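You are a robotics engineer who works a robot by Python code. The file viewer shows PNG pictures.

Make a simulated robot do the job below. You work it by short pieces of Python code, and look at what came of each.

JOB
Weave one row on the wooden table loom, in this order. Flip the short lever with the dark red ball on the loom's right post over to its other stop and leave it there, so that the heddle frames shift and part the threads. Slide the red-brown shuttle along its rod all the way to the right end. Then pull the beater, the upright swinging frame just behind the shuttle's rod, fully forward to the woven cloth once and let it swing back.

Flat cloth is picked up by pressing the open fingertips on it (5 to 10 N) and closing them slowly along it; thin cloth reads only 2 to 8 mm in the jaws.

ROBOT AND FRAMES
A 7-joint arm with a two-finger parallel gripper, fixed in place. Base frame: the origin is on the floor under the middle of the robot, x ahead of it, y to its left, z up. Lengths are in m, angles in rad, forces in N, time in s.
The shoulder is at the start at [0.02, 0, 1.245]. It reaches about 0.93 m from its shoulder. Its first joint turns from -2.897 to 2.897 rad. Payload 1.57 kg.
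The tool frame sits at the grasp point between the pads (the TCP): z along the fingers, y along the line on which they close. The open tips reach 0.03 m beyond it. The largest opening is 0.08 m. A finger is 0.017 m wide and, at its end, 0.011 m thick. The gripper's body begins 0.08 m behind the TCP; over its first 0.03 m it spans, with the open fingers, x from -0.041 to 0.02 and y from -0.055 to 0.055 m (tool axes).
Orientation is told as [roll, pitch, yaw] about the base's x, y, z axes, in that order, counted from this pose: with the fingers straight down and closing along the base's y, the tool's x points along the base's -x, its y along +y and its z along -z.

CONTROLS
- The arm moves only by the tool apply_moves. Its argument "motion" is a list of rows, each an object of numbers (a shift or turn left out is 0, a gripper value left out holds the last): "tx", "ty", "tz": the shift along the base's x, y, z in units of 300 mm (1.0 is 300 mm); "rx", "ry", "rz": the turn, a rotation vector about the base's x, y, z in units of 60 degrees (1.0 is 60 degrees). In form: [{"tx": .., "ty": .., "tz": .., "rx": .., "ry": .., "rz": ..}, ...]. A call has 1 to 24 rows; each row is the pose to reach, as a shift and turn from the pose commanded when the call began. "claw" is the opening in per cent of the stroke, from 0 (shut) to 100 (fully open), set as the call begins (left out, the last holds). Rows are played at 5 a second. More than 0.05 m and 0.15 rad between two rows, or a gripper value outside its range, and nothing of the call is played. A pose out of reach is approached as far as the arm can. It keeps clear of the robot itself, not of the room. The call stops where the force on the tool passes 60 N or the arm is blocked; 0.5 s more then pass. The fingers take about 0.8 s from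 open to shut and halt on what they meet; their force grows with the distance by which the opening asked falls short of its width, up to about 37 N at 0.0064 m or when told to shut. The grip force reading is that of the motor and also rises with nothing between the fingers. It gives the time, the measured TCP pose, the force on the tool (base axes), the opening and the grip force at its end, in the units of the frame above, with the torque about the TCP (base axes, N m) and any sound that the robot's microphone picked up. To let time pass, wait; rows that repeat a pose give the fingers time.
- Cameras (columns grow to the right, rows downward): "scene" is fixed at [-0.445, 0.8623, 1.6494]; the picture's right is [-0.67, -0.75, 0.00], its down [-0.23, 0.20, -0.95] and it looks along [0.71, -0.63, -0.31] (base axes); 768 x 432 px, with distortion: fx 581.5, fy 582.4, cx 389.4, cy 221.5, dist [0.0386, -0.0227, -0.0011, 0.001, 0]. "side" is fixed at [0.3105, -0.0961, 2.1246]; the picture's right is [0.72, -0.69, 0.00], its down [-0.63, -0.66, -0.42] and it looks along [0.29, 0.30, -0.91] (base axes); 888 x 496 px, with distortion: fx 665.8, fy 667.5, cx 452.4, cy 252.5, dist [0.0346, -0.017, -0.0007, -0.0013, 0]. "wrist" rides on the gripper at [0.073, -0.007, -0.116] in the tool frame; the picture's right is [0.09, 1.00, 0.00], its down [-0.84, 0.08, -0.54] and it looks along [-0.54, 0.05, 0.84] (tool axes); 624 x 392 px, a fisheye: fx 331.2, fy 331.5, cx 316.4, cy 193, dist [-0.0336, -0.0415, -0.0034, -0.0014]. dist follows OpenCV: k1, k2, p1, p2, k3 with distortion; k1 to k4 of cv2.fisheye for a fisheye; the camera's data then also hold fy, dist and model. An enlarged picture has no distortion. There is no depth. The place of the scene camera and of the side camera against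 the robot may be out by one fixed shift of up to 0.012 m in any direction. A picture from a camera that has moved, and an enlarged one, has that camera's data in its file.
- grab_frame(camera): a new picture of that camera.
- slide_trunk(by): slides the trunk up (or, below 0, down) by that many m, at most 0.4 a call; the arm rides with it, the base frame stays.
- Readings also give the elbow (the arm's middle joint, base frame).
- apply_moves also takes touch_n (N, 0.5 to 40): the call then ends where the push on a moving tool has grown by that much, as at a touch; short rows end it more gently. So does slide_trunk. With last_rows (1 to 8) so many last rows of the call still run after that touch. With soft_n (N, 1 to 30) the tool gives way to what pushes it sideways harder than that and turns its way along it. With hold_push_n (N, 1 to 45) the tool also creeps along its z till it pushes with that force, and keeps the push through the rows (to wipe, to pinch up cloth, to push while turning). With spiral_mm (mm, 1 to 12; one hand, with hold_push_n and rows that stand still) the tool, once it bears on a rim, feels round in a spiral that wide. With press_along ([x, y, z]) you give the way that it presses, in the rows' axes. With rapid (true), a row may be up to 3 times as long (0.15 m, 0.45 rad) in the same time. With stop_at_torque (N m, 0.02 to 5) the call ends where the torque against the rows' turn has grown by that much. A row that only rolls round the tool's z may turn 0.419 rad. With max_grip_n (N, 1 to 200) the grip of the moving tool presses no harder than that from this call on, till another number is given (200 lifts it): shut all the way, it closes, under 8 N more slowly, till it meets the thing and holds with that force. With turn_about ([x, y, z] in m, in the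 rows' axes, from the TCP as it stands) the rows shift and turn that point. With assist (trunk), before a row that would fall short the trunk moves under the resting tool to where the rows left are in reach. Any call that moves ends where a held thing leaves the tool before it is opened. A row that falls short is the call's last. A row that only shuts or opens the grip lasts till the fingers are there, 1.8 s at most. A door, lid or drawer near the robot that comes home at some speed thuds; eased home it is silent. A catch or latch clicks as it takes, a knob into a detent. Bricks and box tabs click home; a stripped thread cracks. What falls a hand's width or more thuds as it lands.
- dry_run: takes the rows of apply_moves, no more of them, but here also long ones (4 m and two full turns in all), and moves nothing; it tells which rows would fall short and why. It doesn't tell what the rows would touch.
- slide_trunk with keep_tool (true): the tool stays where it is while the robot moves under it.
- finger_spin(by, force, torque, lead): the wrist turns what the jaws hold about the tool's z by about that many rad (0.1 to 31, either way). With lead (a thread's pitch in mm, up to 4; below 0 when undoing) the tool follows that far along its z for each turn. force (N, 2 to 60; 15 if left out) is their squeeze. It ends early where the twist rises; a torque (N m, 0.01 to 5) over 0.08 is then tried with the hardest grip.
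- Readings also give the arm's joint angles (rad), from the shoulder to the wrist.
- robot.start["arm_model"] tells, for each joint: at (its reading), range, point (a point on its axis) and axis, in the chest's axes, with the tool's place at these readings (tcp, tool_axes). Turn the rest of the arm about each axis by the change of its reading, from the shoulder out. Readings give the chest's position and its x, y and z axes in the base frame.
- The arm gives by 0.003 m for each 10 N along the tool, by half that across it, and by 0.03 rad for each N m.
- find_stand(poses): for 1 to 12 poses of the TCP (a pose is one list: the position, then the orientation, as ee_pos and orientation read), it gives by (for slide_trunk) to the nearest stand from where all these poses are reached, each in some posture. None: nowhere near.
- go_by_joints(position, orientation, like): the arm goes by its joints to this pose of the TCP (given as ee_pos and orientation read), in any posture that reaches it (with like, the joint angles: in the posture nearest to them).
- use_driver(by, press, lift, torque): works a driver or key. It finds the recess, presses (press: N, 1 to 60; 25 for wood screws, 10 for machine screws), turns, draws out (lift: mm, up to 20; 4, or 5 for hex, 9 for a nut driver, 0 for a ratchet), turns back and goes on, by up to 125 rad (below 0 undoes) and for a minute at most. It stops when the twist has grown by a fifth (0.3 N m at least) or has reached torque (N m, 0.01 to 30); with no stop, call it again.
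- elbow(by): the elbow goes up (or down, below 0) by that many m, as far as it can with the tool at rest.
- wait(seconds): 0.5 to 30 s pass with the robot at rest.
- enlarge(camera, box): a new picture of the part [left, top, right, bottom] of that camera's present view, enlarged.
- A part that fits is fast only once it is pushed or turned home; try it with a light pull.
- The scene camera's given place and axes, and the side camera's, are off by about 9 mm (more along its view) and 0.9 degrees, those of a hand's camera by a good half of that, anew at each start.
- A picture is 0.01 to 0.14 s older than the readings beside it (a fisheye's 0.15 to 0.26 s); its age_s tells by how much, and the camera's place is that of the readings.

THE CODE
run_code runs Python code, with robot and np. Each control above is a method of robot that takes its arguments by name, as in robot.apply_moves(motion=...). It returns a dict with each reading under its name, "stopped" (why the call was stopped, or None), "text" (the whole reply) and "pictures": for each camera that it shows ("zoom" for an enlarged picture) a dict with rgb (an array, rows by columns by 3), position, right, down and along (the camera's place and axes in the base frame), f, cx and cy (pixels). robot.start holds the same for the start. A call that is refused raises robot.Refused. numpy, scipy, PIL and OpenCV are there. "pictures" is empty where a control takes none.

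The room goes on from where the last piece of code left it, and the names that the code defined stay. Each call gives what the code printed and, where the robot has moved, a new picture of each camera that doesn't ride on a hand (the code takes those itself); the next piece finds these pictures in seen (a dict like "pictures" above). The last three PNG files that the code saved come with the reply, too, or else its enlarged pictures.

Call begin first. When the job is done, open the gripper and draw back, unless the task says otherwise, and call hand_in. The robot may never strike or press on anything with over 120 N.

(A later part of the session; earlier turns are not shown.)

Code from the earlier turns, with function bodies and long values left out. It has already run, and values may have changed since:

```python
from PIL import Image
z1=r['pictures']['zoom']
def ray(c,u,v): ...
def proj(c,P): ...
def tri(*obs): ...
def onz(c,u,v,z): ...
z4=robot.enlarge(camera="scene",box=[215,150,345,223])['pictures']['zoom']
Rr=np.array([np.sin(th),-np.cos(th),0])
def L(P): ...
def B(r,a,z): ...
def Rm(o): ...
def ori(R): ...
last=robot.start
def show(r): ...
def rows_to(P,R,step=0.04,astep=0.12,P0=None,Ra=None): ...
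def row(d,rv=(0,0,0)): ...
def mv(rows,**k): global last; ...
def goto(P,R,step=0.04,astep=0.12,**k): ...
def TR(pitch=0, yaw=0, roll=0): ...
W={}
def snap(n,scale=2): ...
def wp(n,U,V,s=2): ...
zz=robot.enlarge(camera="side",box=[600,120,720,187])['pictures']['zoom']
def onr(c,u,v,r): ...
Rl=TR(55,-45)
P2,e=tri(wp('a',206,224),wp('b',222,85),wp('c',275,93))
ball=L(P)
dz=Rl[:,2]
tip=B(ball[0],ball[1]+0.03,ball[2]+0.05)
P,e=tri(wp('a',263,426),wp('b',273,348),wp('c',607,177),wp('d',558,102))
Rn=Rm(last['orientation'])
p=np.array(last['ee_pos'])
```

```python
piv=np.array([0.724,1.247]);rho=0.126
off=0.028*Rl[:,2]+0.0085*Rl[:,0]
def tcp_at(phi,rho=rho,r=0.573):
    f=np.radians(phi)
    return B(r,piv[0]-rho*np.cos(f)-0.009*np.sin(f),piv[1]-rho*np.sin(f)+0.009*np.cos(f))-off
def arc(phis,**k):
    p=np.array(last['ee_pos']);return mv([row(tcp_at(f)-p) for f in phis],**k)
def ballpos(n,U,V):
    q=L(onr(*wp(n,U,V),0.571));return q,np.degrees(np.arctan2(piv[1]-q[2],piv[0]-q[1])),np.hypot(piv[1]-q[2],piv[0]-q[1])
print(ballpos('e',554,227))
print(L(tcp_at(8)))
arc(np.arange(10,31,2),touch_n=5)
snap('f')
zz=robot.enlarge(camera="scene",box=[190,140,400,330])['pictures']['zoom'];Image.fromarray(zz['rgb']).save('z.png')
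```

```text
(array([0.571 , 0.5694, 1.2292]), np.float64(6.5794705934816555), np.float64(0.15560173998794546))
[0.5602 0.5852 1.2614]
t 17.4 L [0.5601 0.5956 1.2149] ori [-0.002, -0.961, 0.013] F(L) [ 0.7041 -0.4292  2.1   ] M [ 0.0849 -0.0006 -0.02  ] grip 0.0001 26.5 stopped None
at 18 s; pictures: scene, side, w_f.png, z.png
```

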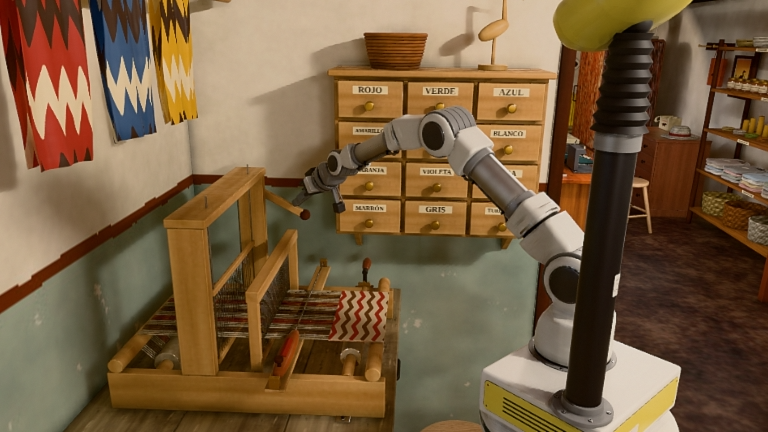

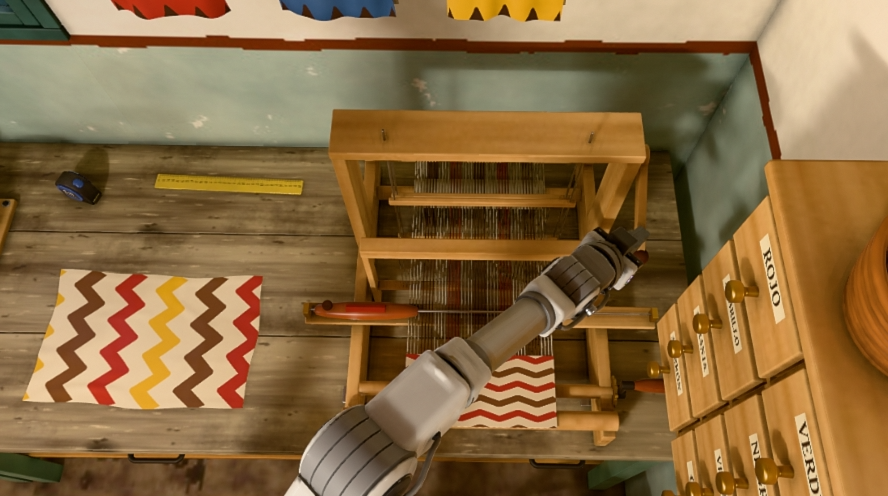

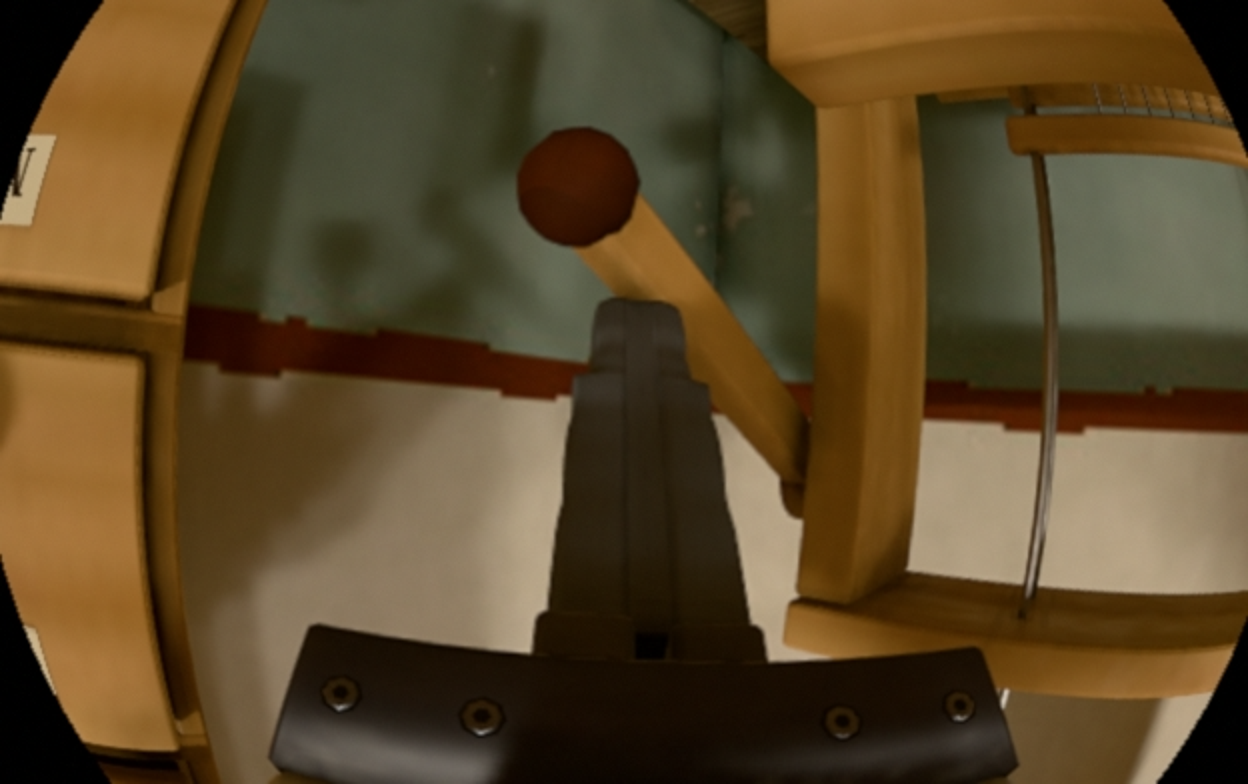

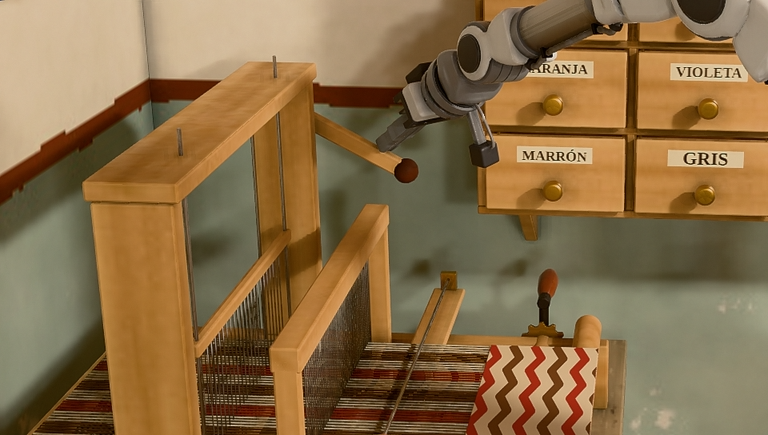

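```python
print(ballpos('f',578,186))
arc(np.arange(32,51,2),touch_n=5)
snap('g')
zz=robot.enlarge(camera="scene",box=[190,140,400,330])['pictures']['zoom'];Image.fromarray(zz['rgb']).save('z.png')
```

```text
(array([0.571 , 0.5854, 1.1737]), np.float64(27.88459491664514), np.float64(0.15679135763146096))
t 18.9 L [0.5602 0.5957 1.2149] ori [-0.004, -0.957, 0.014] F(L) [-2.0649 -2.0362  2.2   ] M [0.0072 0.0212 0.01  ] grip 0.0001 26.5 stopped stopped in row 2: the force on the tool changed by as much as was asked; the commanded pose now lies on the row's line, as far along as the tool got
at 19 s; pictures: scene, side, w_g.png, z.png
```

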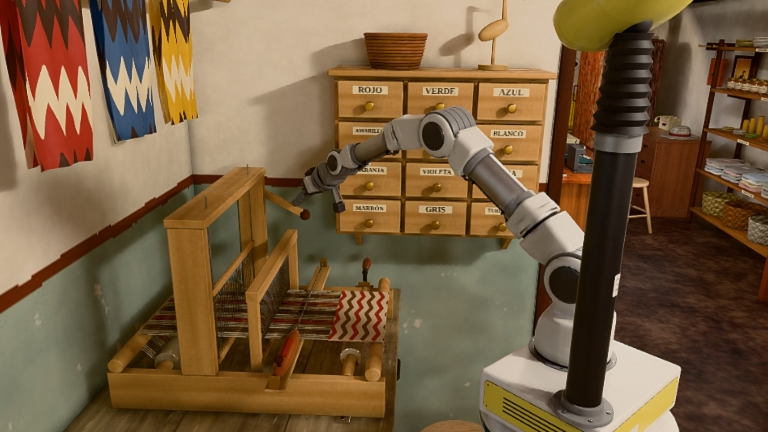

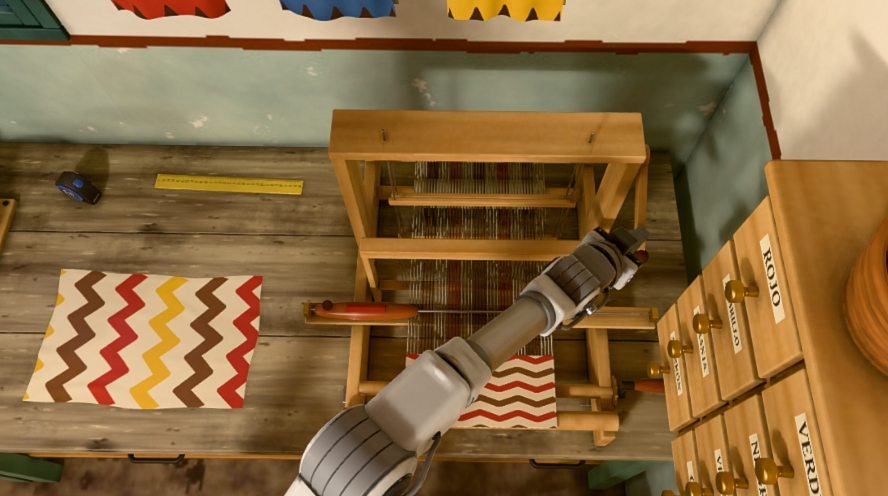

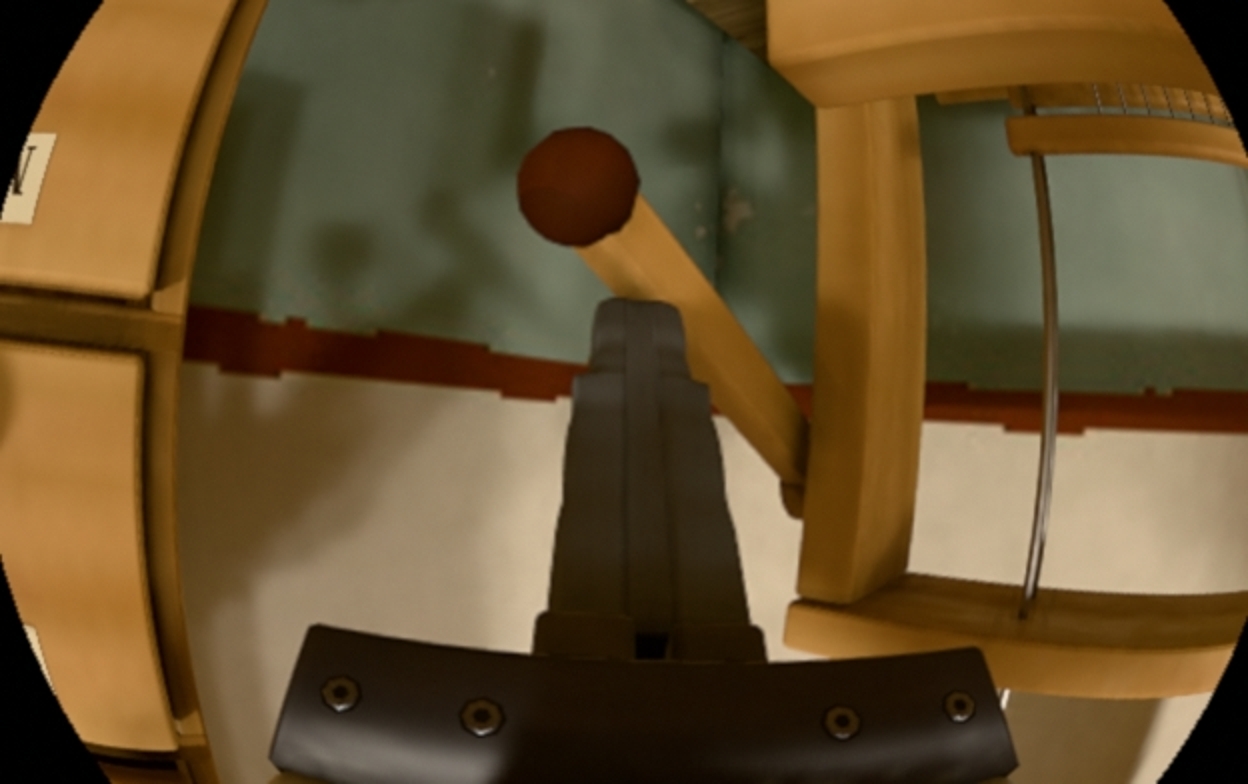

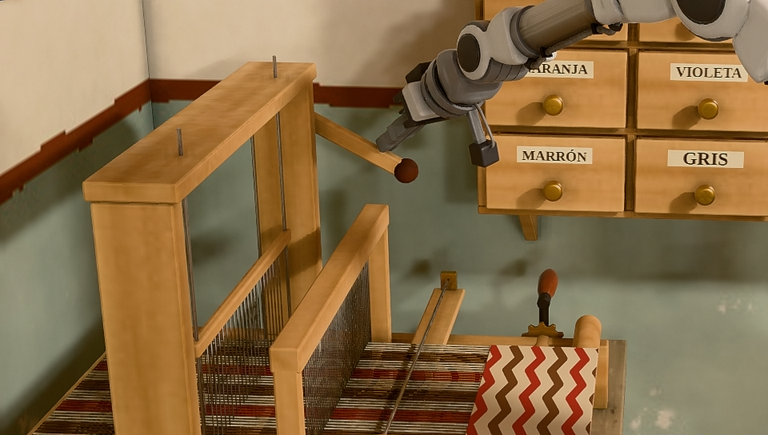

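```python
n=B(0,np.sin(np.radians(29)),-np.cos(np.radians(29)))
mv([row(n*0.001*i) for i in range(1,11)],touch_n=9)
w=snap('h')
r=robot.wait(seconds=0.6);show(r)
```

```text
t 21.6 L [0.56   0.5958 1.215 ] ori [0.0, -0.961, 0.006] F(L) [-1.0809 -2.8917  2.5   ] M [-0.0143 -0.0282 -0.02  ] grip 0.0001 25.9 stopped stopped in row 9: the force on the tool changed by as much as was asked; the commanded pose now lies on the row's line, as far along as the tool got
t 22.7 L [0.5602 0.5972 1.2157] ori [-0.002, -0.962, 0.005] F(L) [ 1.0483 -1.7751  2.3   ] M [ 0.0067 -0.0495 -0.05  ] grip 0.0001 26.5 stopped None
at 23 s; pictures: scene, side, w_h.png
```

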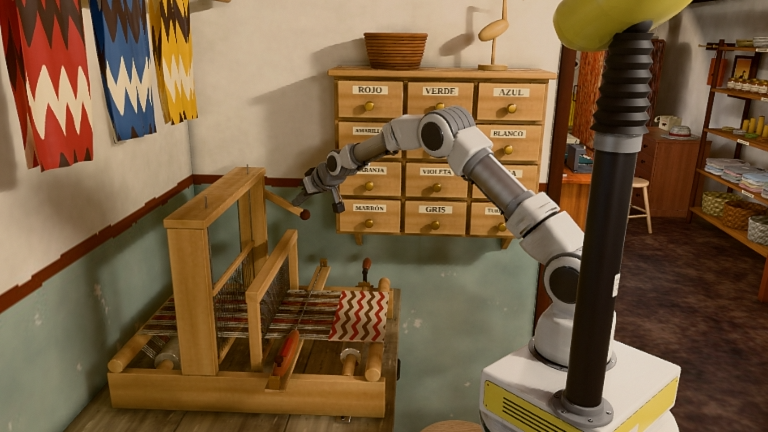

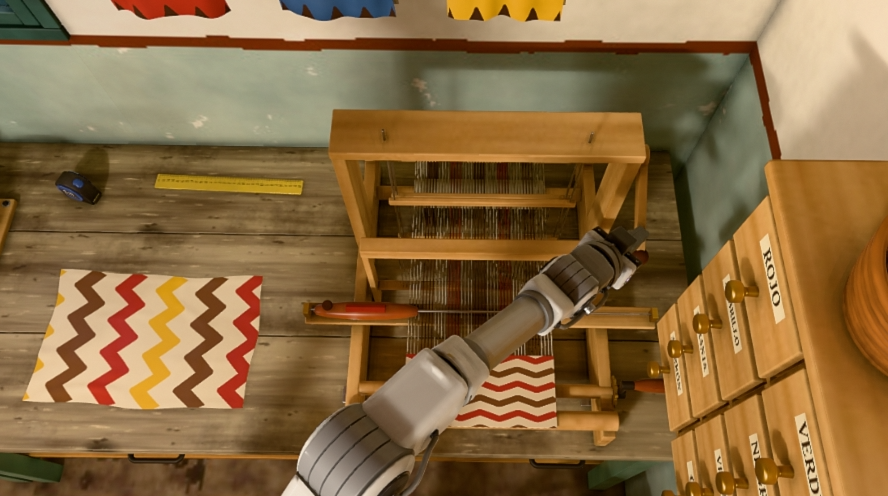

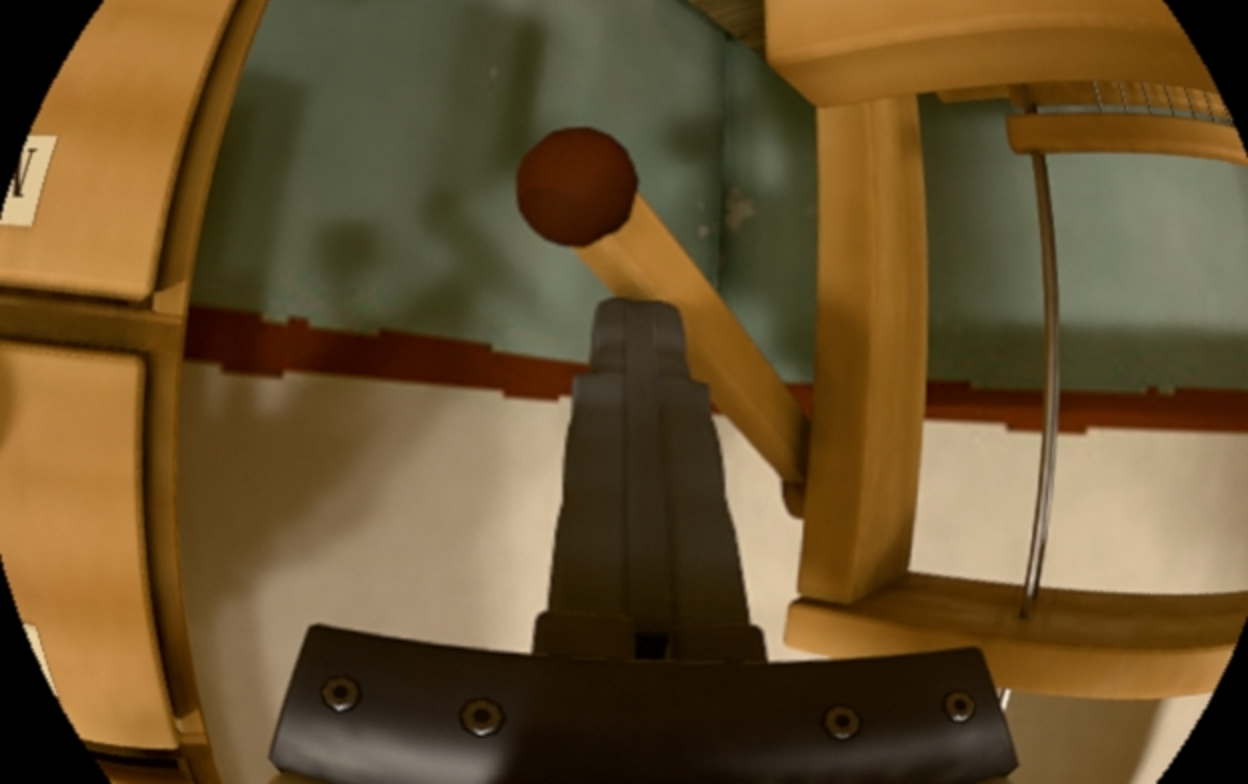

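```python
p=np.array(last['ee_pos'])
goto(p+B(-0.015,-0.025,0.03),Rl,step=0.01)
goto(B(0.45,0.47,1.30),Rl,step=0.03)
robot.wait(seconds=2)
snap('i')
zz=robot.enlarge(camera="scene",box=[190,140,400,330])['pictures']['zoom'];Image.fromarray(zz['rgb']).save('z.png')
zz2=robot.enlarge(camera="scene",box=[200,270,400,400])['pictures']['zoom'];Image.fromarray(zz2['rgb']).save('z2.png')
```

```text
t 24.1 L [0.5437 0.5729 1.2444] ori [0.001, -0.961, 0.004] F(L) [-0.2136 -0.2106  0.8   ] M [ 0.0213  0.0069 -0.01  ] grip 0.0001 26.7 stopped None
t 25.7 L [0.4511 0.4713 1.3007] ori [0.001, -0.961, 0.004] F(L) [ 0.002   0.2828 -0.5   ] M [-0.0283  0.0002  0.    ] grip 0.0001 26.3 stopped None
at 28 s; pictures: scene, side, w_i.png, z.png, z2.png
```

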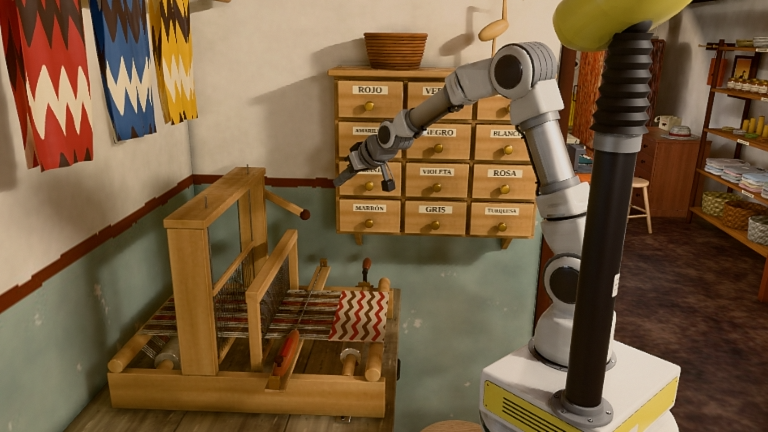

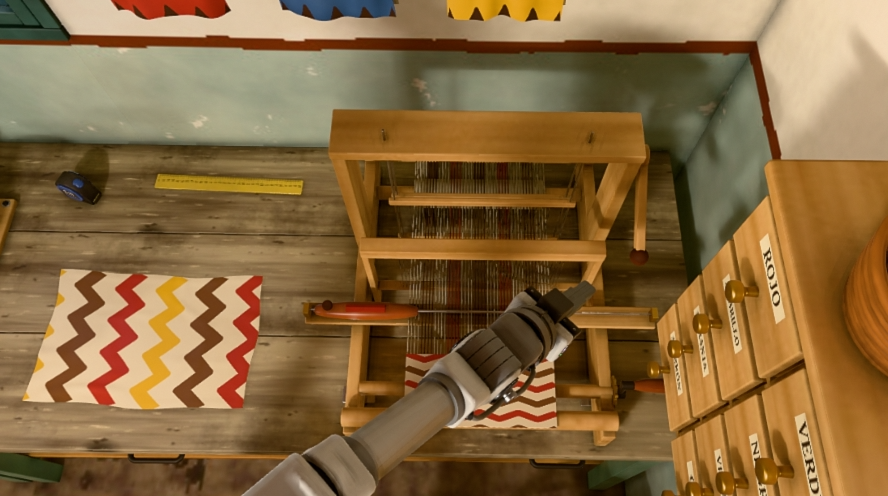

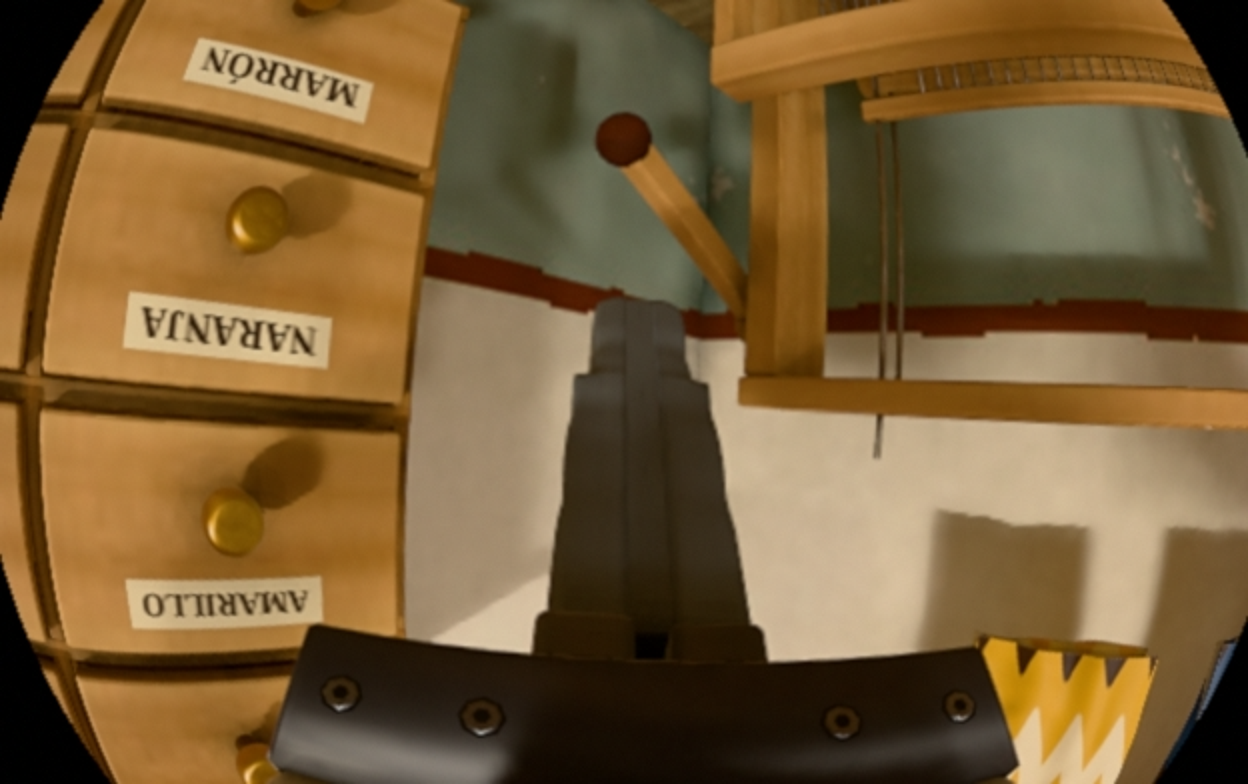

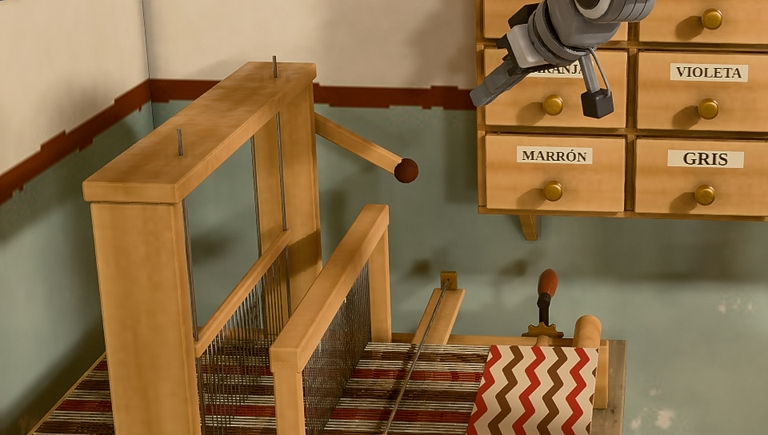

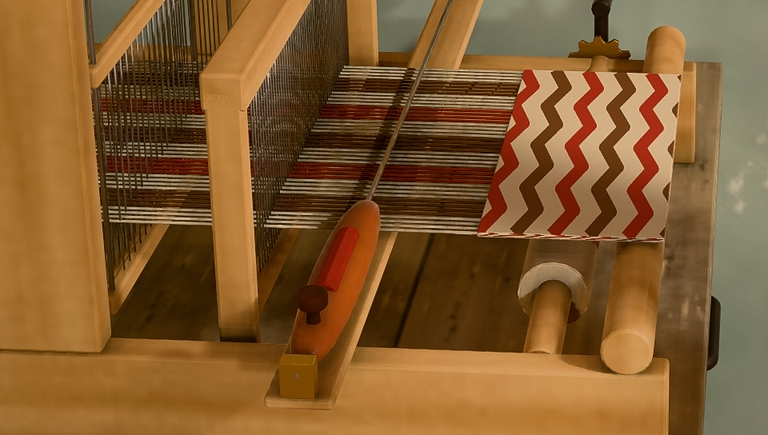

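```python
print(ballpos('i',623,139))
Rs=TR(25,0)
goto(B(0.25,0.45,1.27),Rs,claw=100)
goto(B(0.15,0.49,1.17),Rs);snap('j')
print(last['joint angles'],L(last['elbow']))
goto(B(0.07,0.52,1.12),Rs,step=0.025);snap('k')
print(last['joint angles'],L(last['elbow']))
```

```text
(array([0.571 , 0.5806, 1.1761]), np.float64(26.300304639766757), np.float64(0.1599092090266501))
t 30.2 L [0.2487 0.4501 1.2702] ori [0.002, -0.429, 0.793] F(L) [ 0.2888  0.8465 -0.6   ] M [ 0.0355  0.021  -0.02  ] grip 0.0801 0.0 stopped None
t 31.6 L [0.1495 0.488  1.169 ] ori [0.001, -0.439, 0.794] F(L) [ 0.3471 -0.9217  0.2   ] M [0.0071 0.007  0.    ] grip 0.0801 0.0 stopped None
[-0.094, 0.3, 0.407, 2.051, 0.061, 0.4, -0.386] [0.095  0.1296 1.5802]
t 33.2 L [0.0702 0.5202 1.1205] ori [0.003, -0.436, 0.793] F(L) [-1.343   0.0801  0.    ] M [-0.0072 -0.0212  0.01  ] grip 0.0801 0.0 stopped None
[-0.468, 0.407, 0.22, 2.053, -0.094, 0.258, -0.058] [0.0619 0.1792 1.5627]
at 34 s; pictures: scene, side, w_j.png, w_k.png
```

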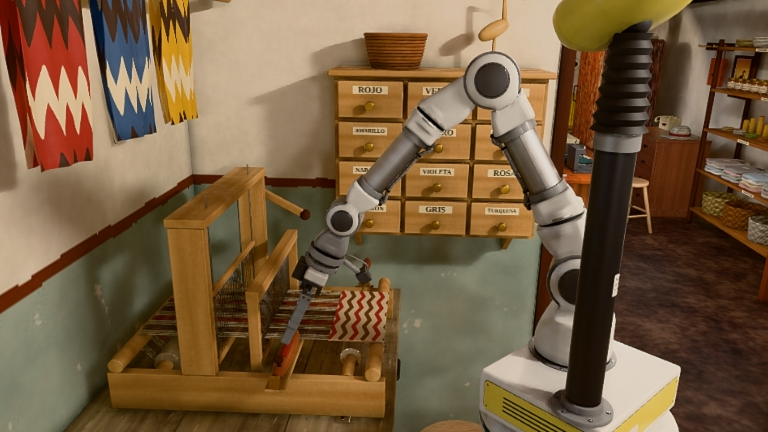

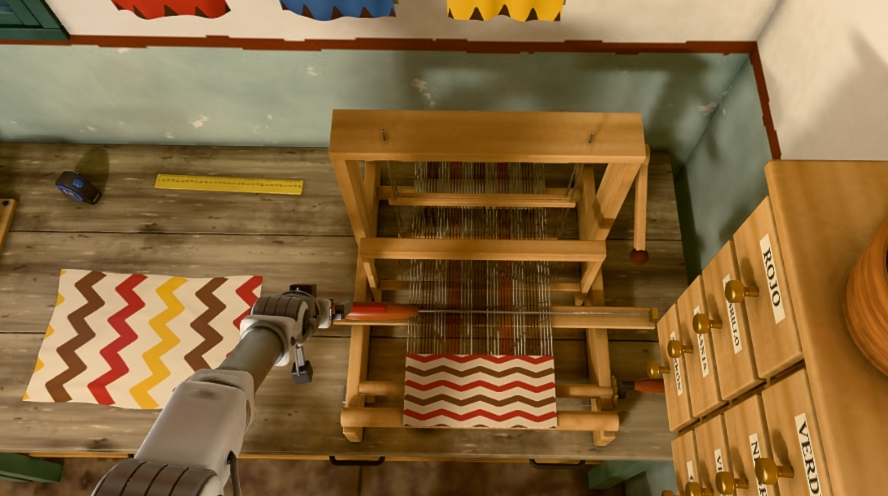

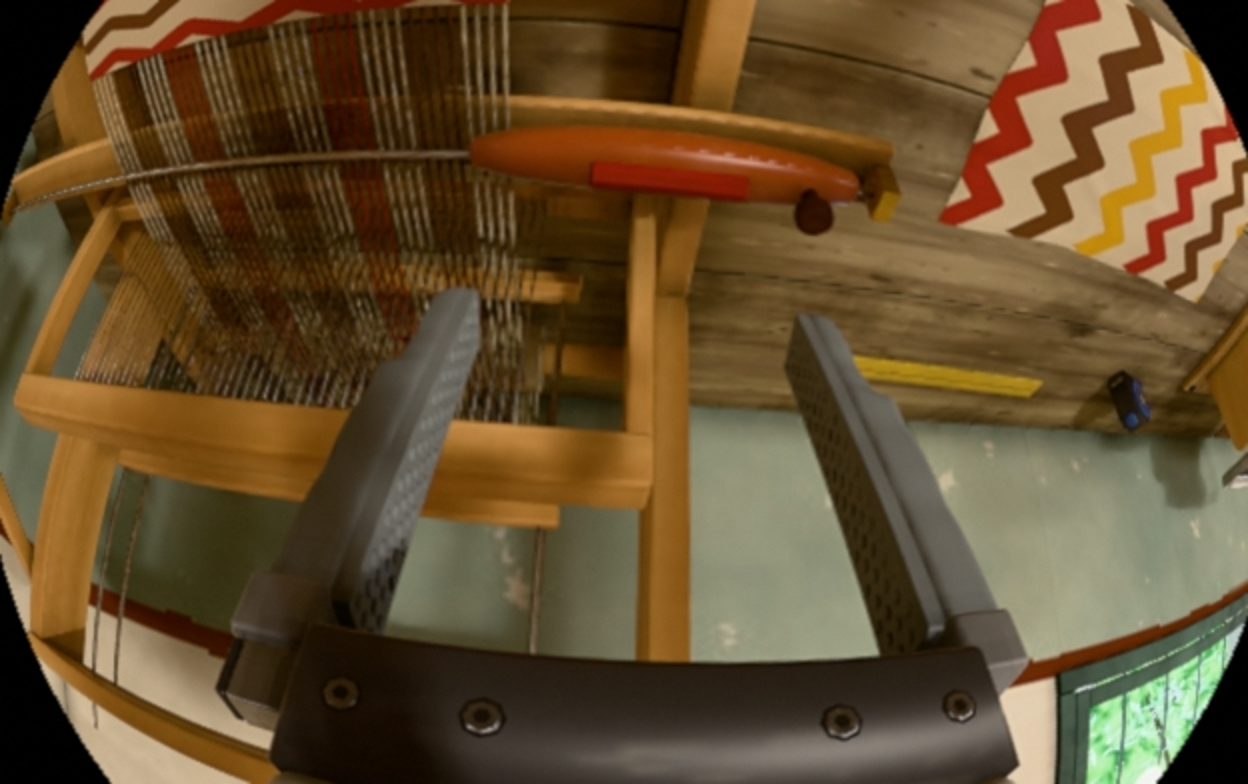

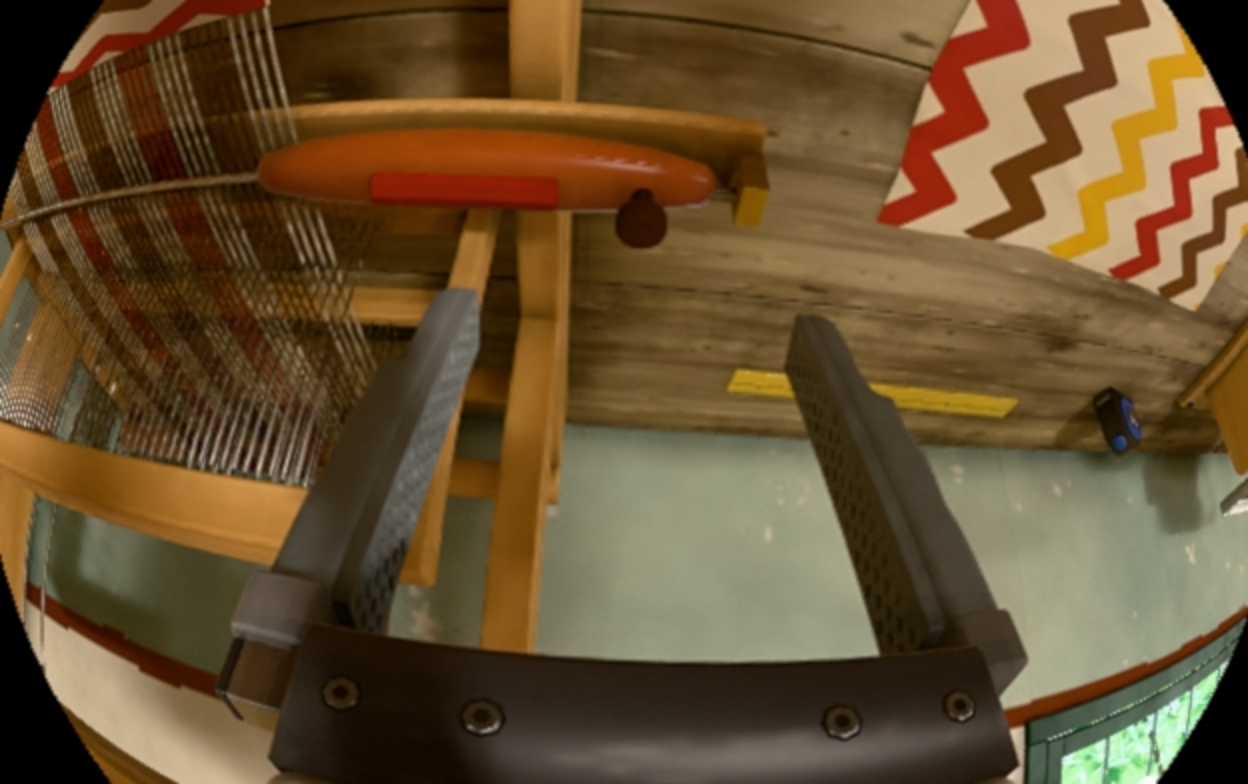

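```python
P,e=tri(wp('a',886,321),wp('b',970,254),wp('j',814,215),wp('k',641,223));print('knob',L(P),e);knob=L(P)
P,e=tri(wp('j',814,215),wp('k',641,223));print('knob jk',L(P),e)
print('dia',np.linalg.norm(ray(*wp('k',615,223))[1]-ray(*wp('k',667,223))[1])*np.linalg.norm(P-W['k']['position']))
P,e=tri(wp('a',730,294),wp('b',808,220),wp('j',471,153),wp('k',258,176));print('shuttle right tip',L(P),e)
P,e=tri(wp('j',860,190),wp('k',716,187));print('shuttle left tip',L(P),e)
P,e=tri(wp('j',643,190),wp('k',643,190)) if 0 else tri(wp('j',810,190),wp('k',643,190));print('knob foot',L(P),e)
P,e=tri(wp('j',748,199),wp('k',556,209));print('bobbin left top',L(P),e)
P,e=tri(wp('j',645,507),wp('k',433,585),wp('b',933,388));print('beater top-left back',L(P),e)
P,e=tri(wp('a',314,267),wp('b',332,193),wp('j',14,210));print('rod right end',L(P),e)
for r_ in [0.07,0.27,0.48]:
    print(r_,robot.dry_run(motion=rows_to(B(r_,0.545,1.055),Rs,0.05,0.15))['text'])
```

```text
knob [0.0712 0.5564 1.0284] [0.0037, 0.0024, 0.0024, 0.0038]
knob jk [0.0687 0.5592 1.0286] [0.0007, 0.0007]
dia 0.017685978964812766
shuttle right tip [0.225  0.5567 1.0068] [0.0028, 0.0018, 0.0025, 0.0026]
shuttle left tip [0.0417 0.5585 1.0058] [0.0007, 0.0007]
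knob foot [0.0685 0.5578 1.0128] [0.0005, 0.0005]
bobbin left top [0.0983 0.5597 1.0236] [0.001, 0.001]
beater top-left back [0.1341 0.6326 1.1369] [0.0008, 0.002, 0.0025]
rod right end [0.6401 0.5616 0.9981] [0.0019, 0.0028, 0.0047]
0.07 every row is in reach
0.27 every row is in reach
0.48 every row is in reach
at 34 s; pictures: scene, side
```

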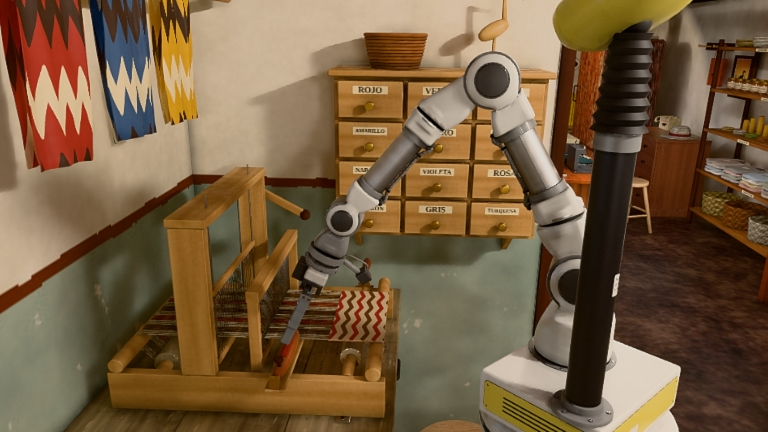

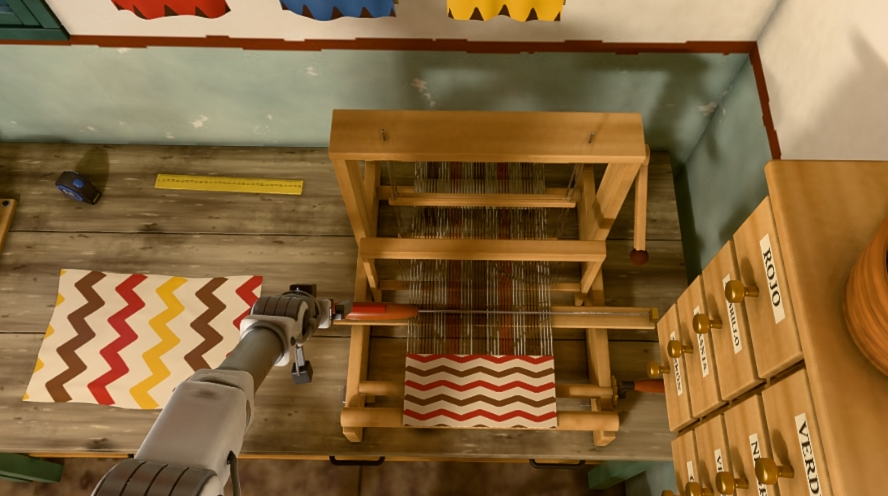

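```python
goto(B(0.069,0.535,1.08),Rs,step=0.015,claw=40)
goto(B(0.069,0.549,1.049),Rs,step=0.005,touch_n=3)
snap('l')
zz2=robot.enlarge(camera="scene",box=[225,310,385,400])['pictures']['zoom'];Image.fromarray(zz2['rgb']).save('z2.png')
```

```text
t 34.8 L [0.0708 0.5349 1.0815] ori [-0.008, -0.438, 0.796] F(L) [0.0712 0.0702 0.    ] M [ 0.0138 -0.0425  0.01  ] grip 0.0319 0.1 stopped None
t 36.9 L [0.069  0.5508 1.0463] ori [0.004, -0.439, 0.793] F(L) [-0.6369 -0.0663 -0.3   ] M [-0.0001 -0.0141  0.03  ] grip 0.0319 0.0 stopped None
at 37 s; pictures: scene, side, w_l.png, z2.png
```

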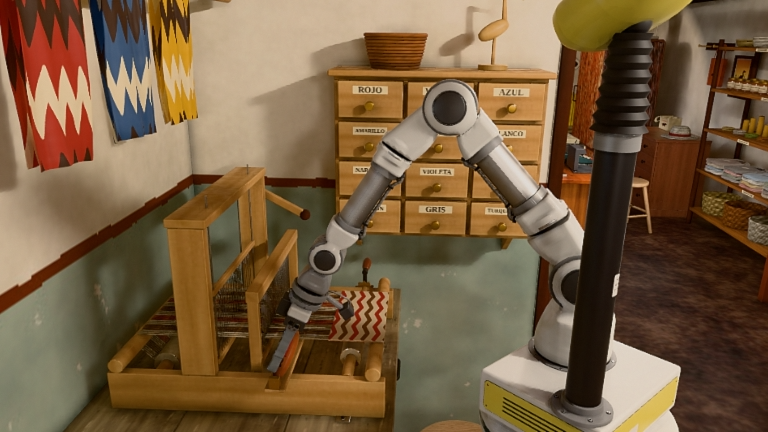

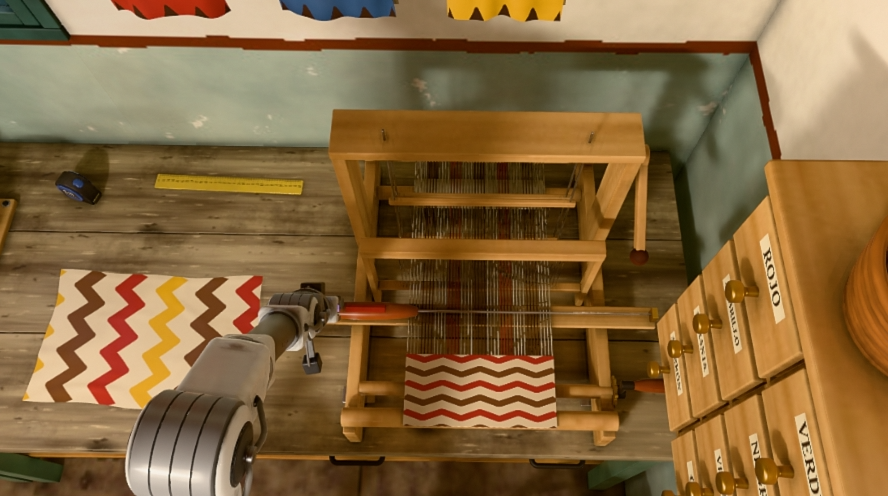

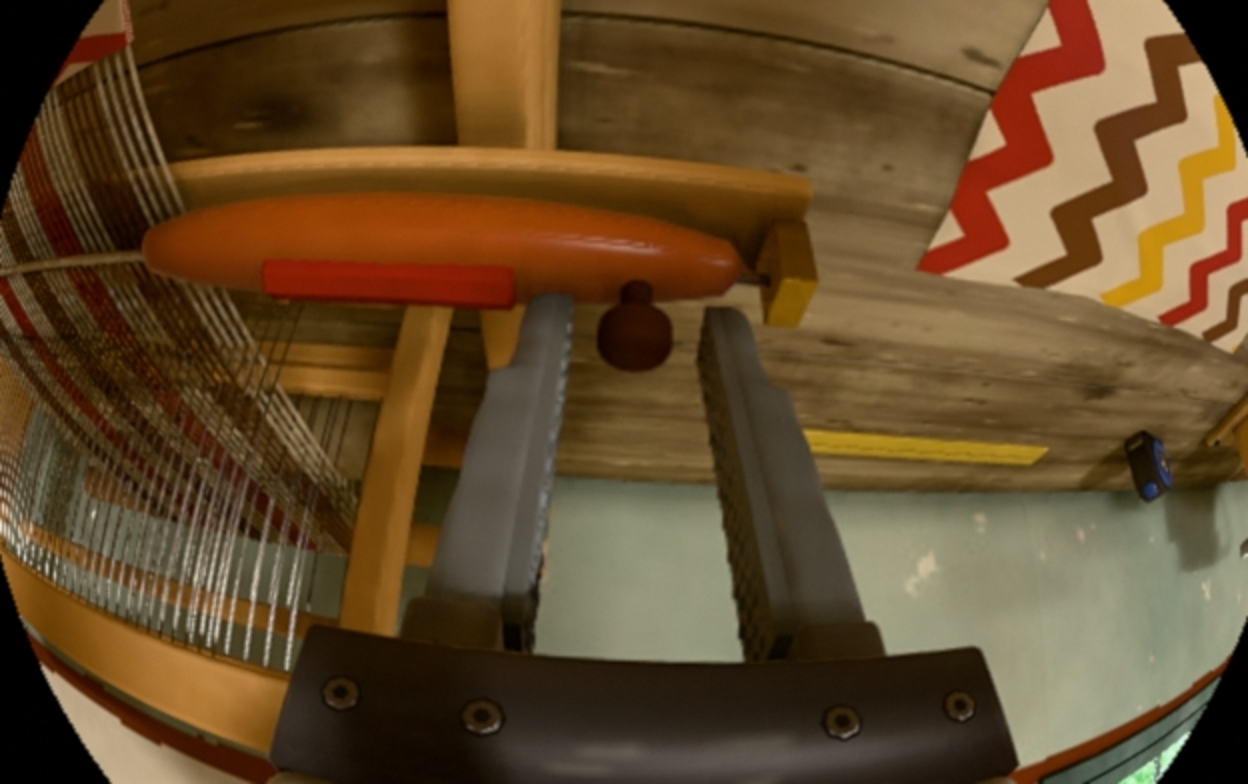

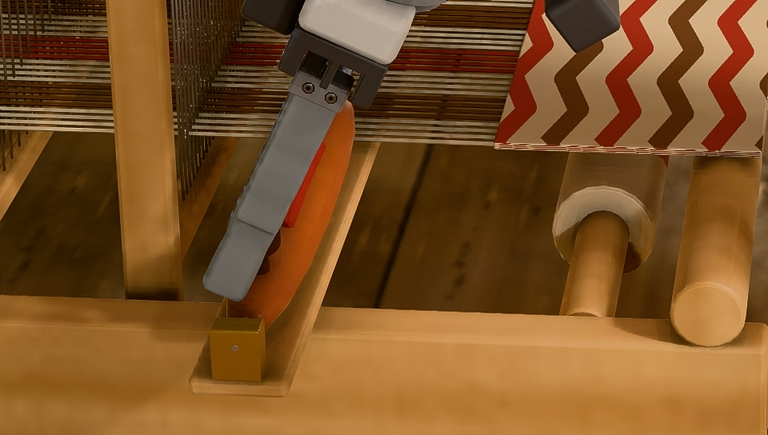

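```python
P,e=tri(wp('j',814,215),wp('k',641,223),wp('l',635,337));print('knob',L(P),e)
Rn=Rm(last['orientation']);print('in tool',Rn.T@(P-np.array(last['ee_pos'])))
mv([row([0,0,0])]*6,claw=0,max_grip_n=12)
mv([row(B(0.01*i,0,0)) for i in range(1,9)],touch_n=10)
snap('m')
```

```text
knob [0.0687 0.5586 1.0295] [0.0009, 0.0004, 0.0006]
in tool [0.0001 0.0003 0.0185]
t 39.7 L [0.0686 0.5513 1.0476] ori [0.001, -0.438, 0.792] F(L) [ 3.1122  0.1197 -0.4   ] M [ 0.0282 -0.0143  0.01  ] grip 0.0173 10.3 stopped None
t 43.4 L [0.148  0.5511 1.0473] ori [0.003, -0.438, 0.792] F(L) [ 0.6477  1.6219 -0.2   ] M [0.0144 0.0423 0.03  ] grip 0.0173 9.7 stopped None
at 44 s; pictures: scene, side, w_m.png
```

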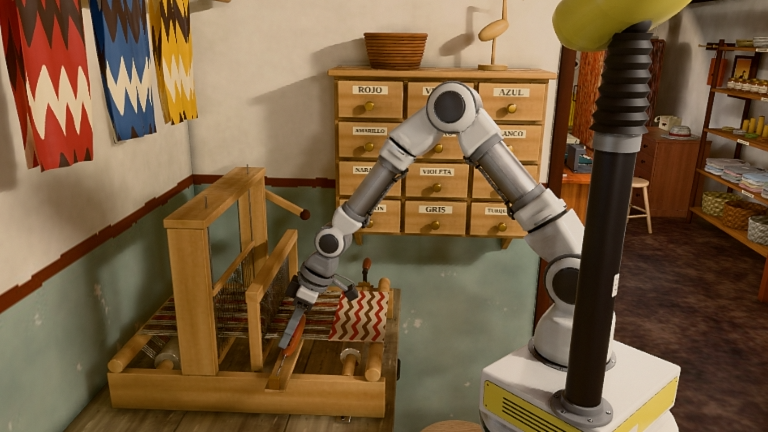

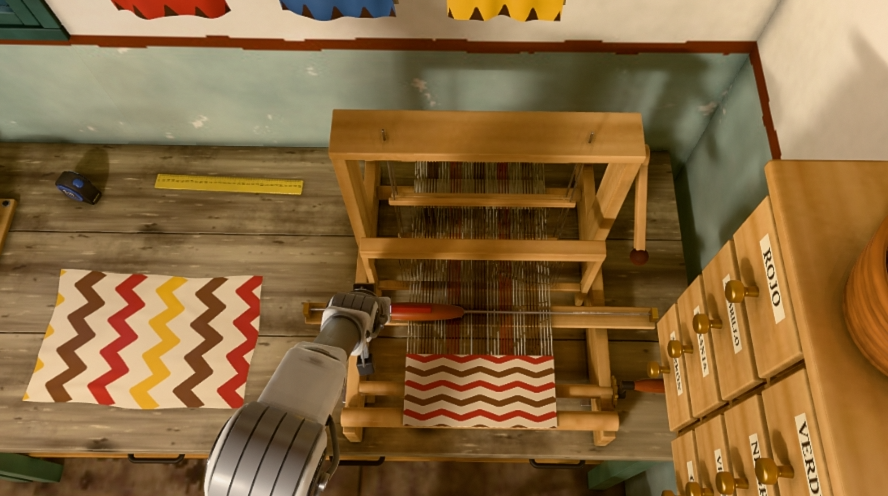

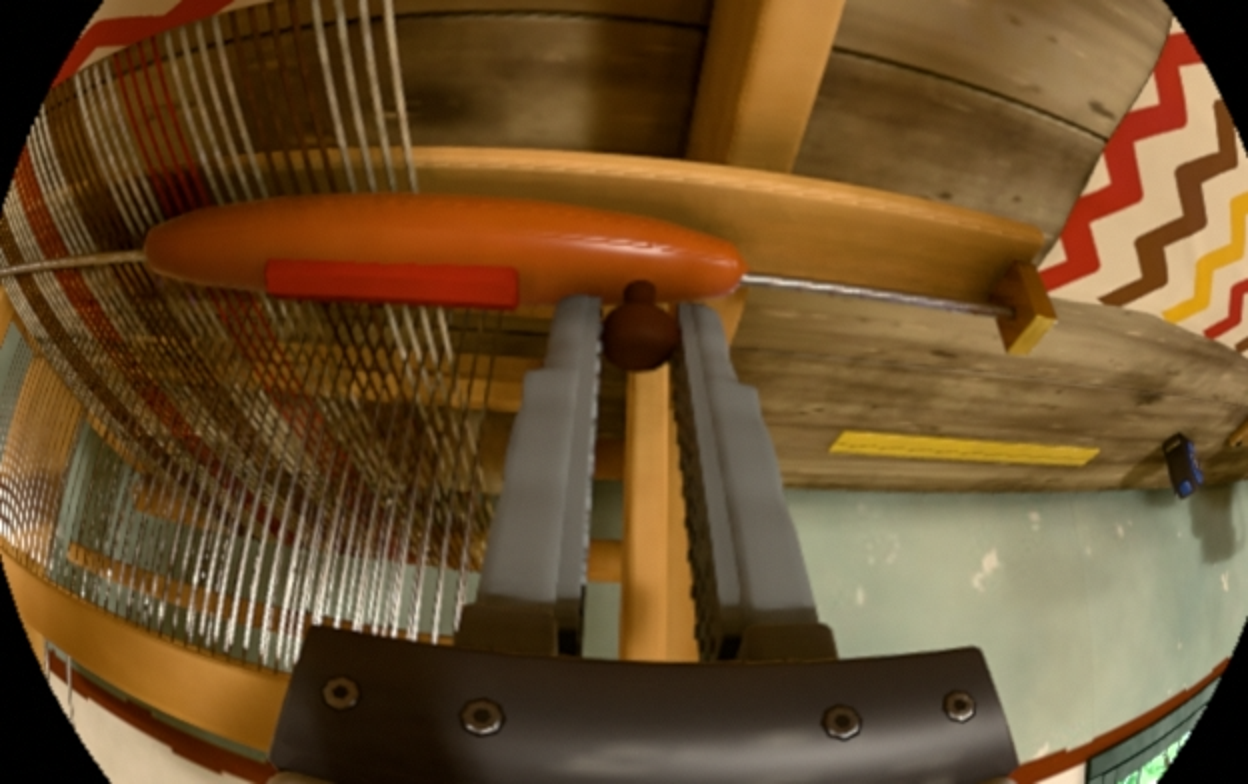

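```python
mv([row(B(0.0125*i,0.00005*i,0)) for i in range(1,11)],touch_n=10)
if not last['stopped']:
    mv([row(B(0.0125*i,0.00005*i,0)) for i in range(1,11)],touch_n=10)
snap('n')
print(last['joint angles'],L(last['elbow']))
```

```text
t 49.3 L [0.2734 0.5489 1.0473] ori [0.002, -0.435, 0.792] F(L) [-0.3807 -3.8865 -0.1   ] M [-0.0776  0.0218  0.01  ] grip 0.0173 10.4 stopped None
t 54.7 L [0.3988 0.5483 1.0481] ori [0.002, -0.435, 0.792] F(L) [-0.0998 -4.1713  0.    ] M [-0.0562  0.057   0.04  ] grip 0.0173 10.0 stopped None
[0.234, 0.962, 0.515, 1.372, -0.209, 0.56, -0.621] [0.2738 0.1909 1.426 ]
at 55 s; pictures: scene, side, w_n.png
```

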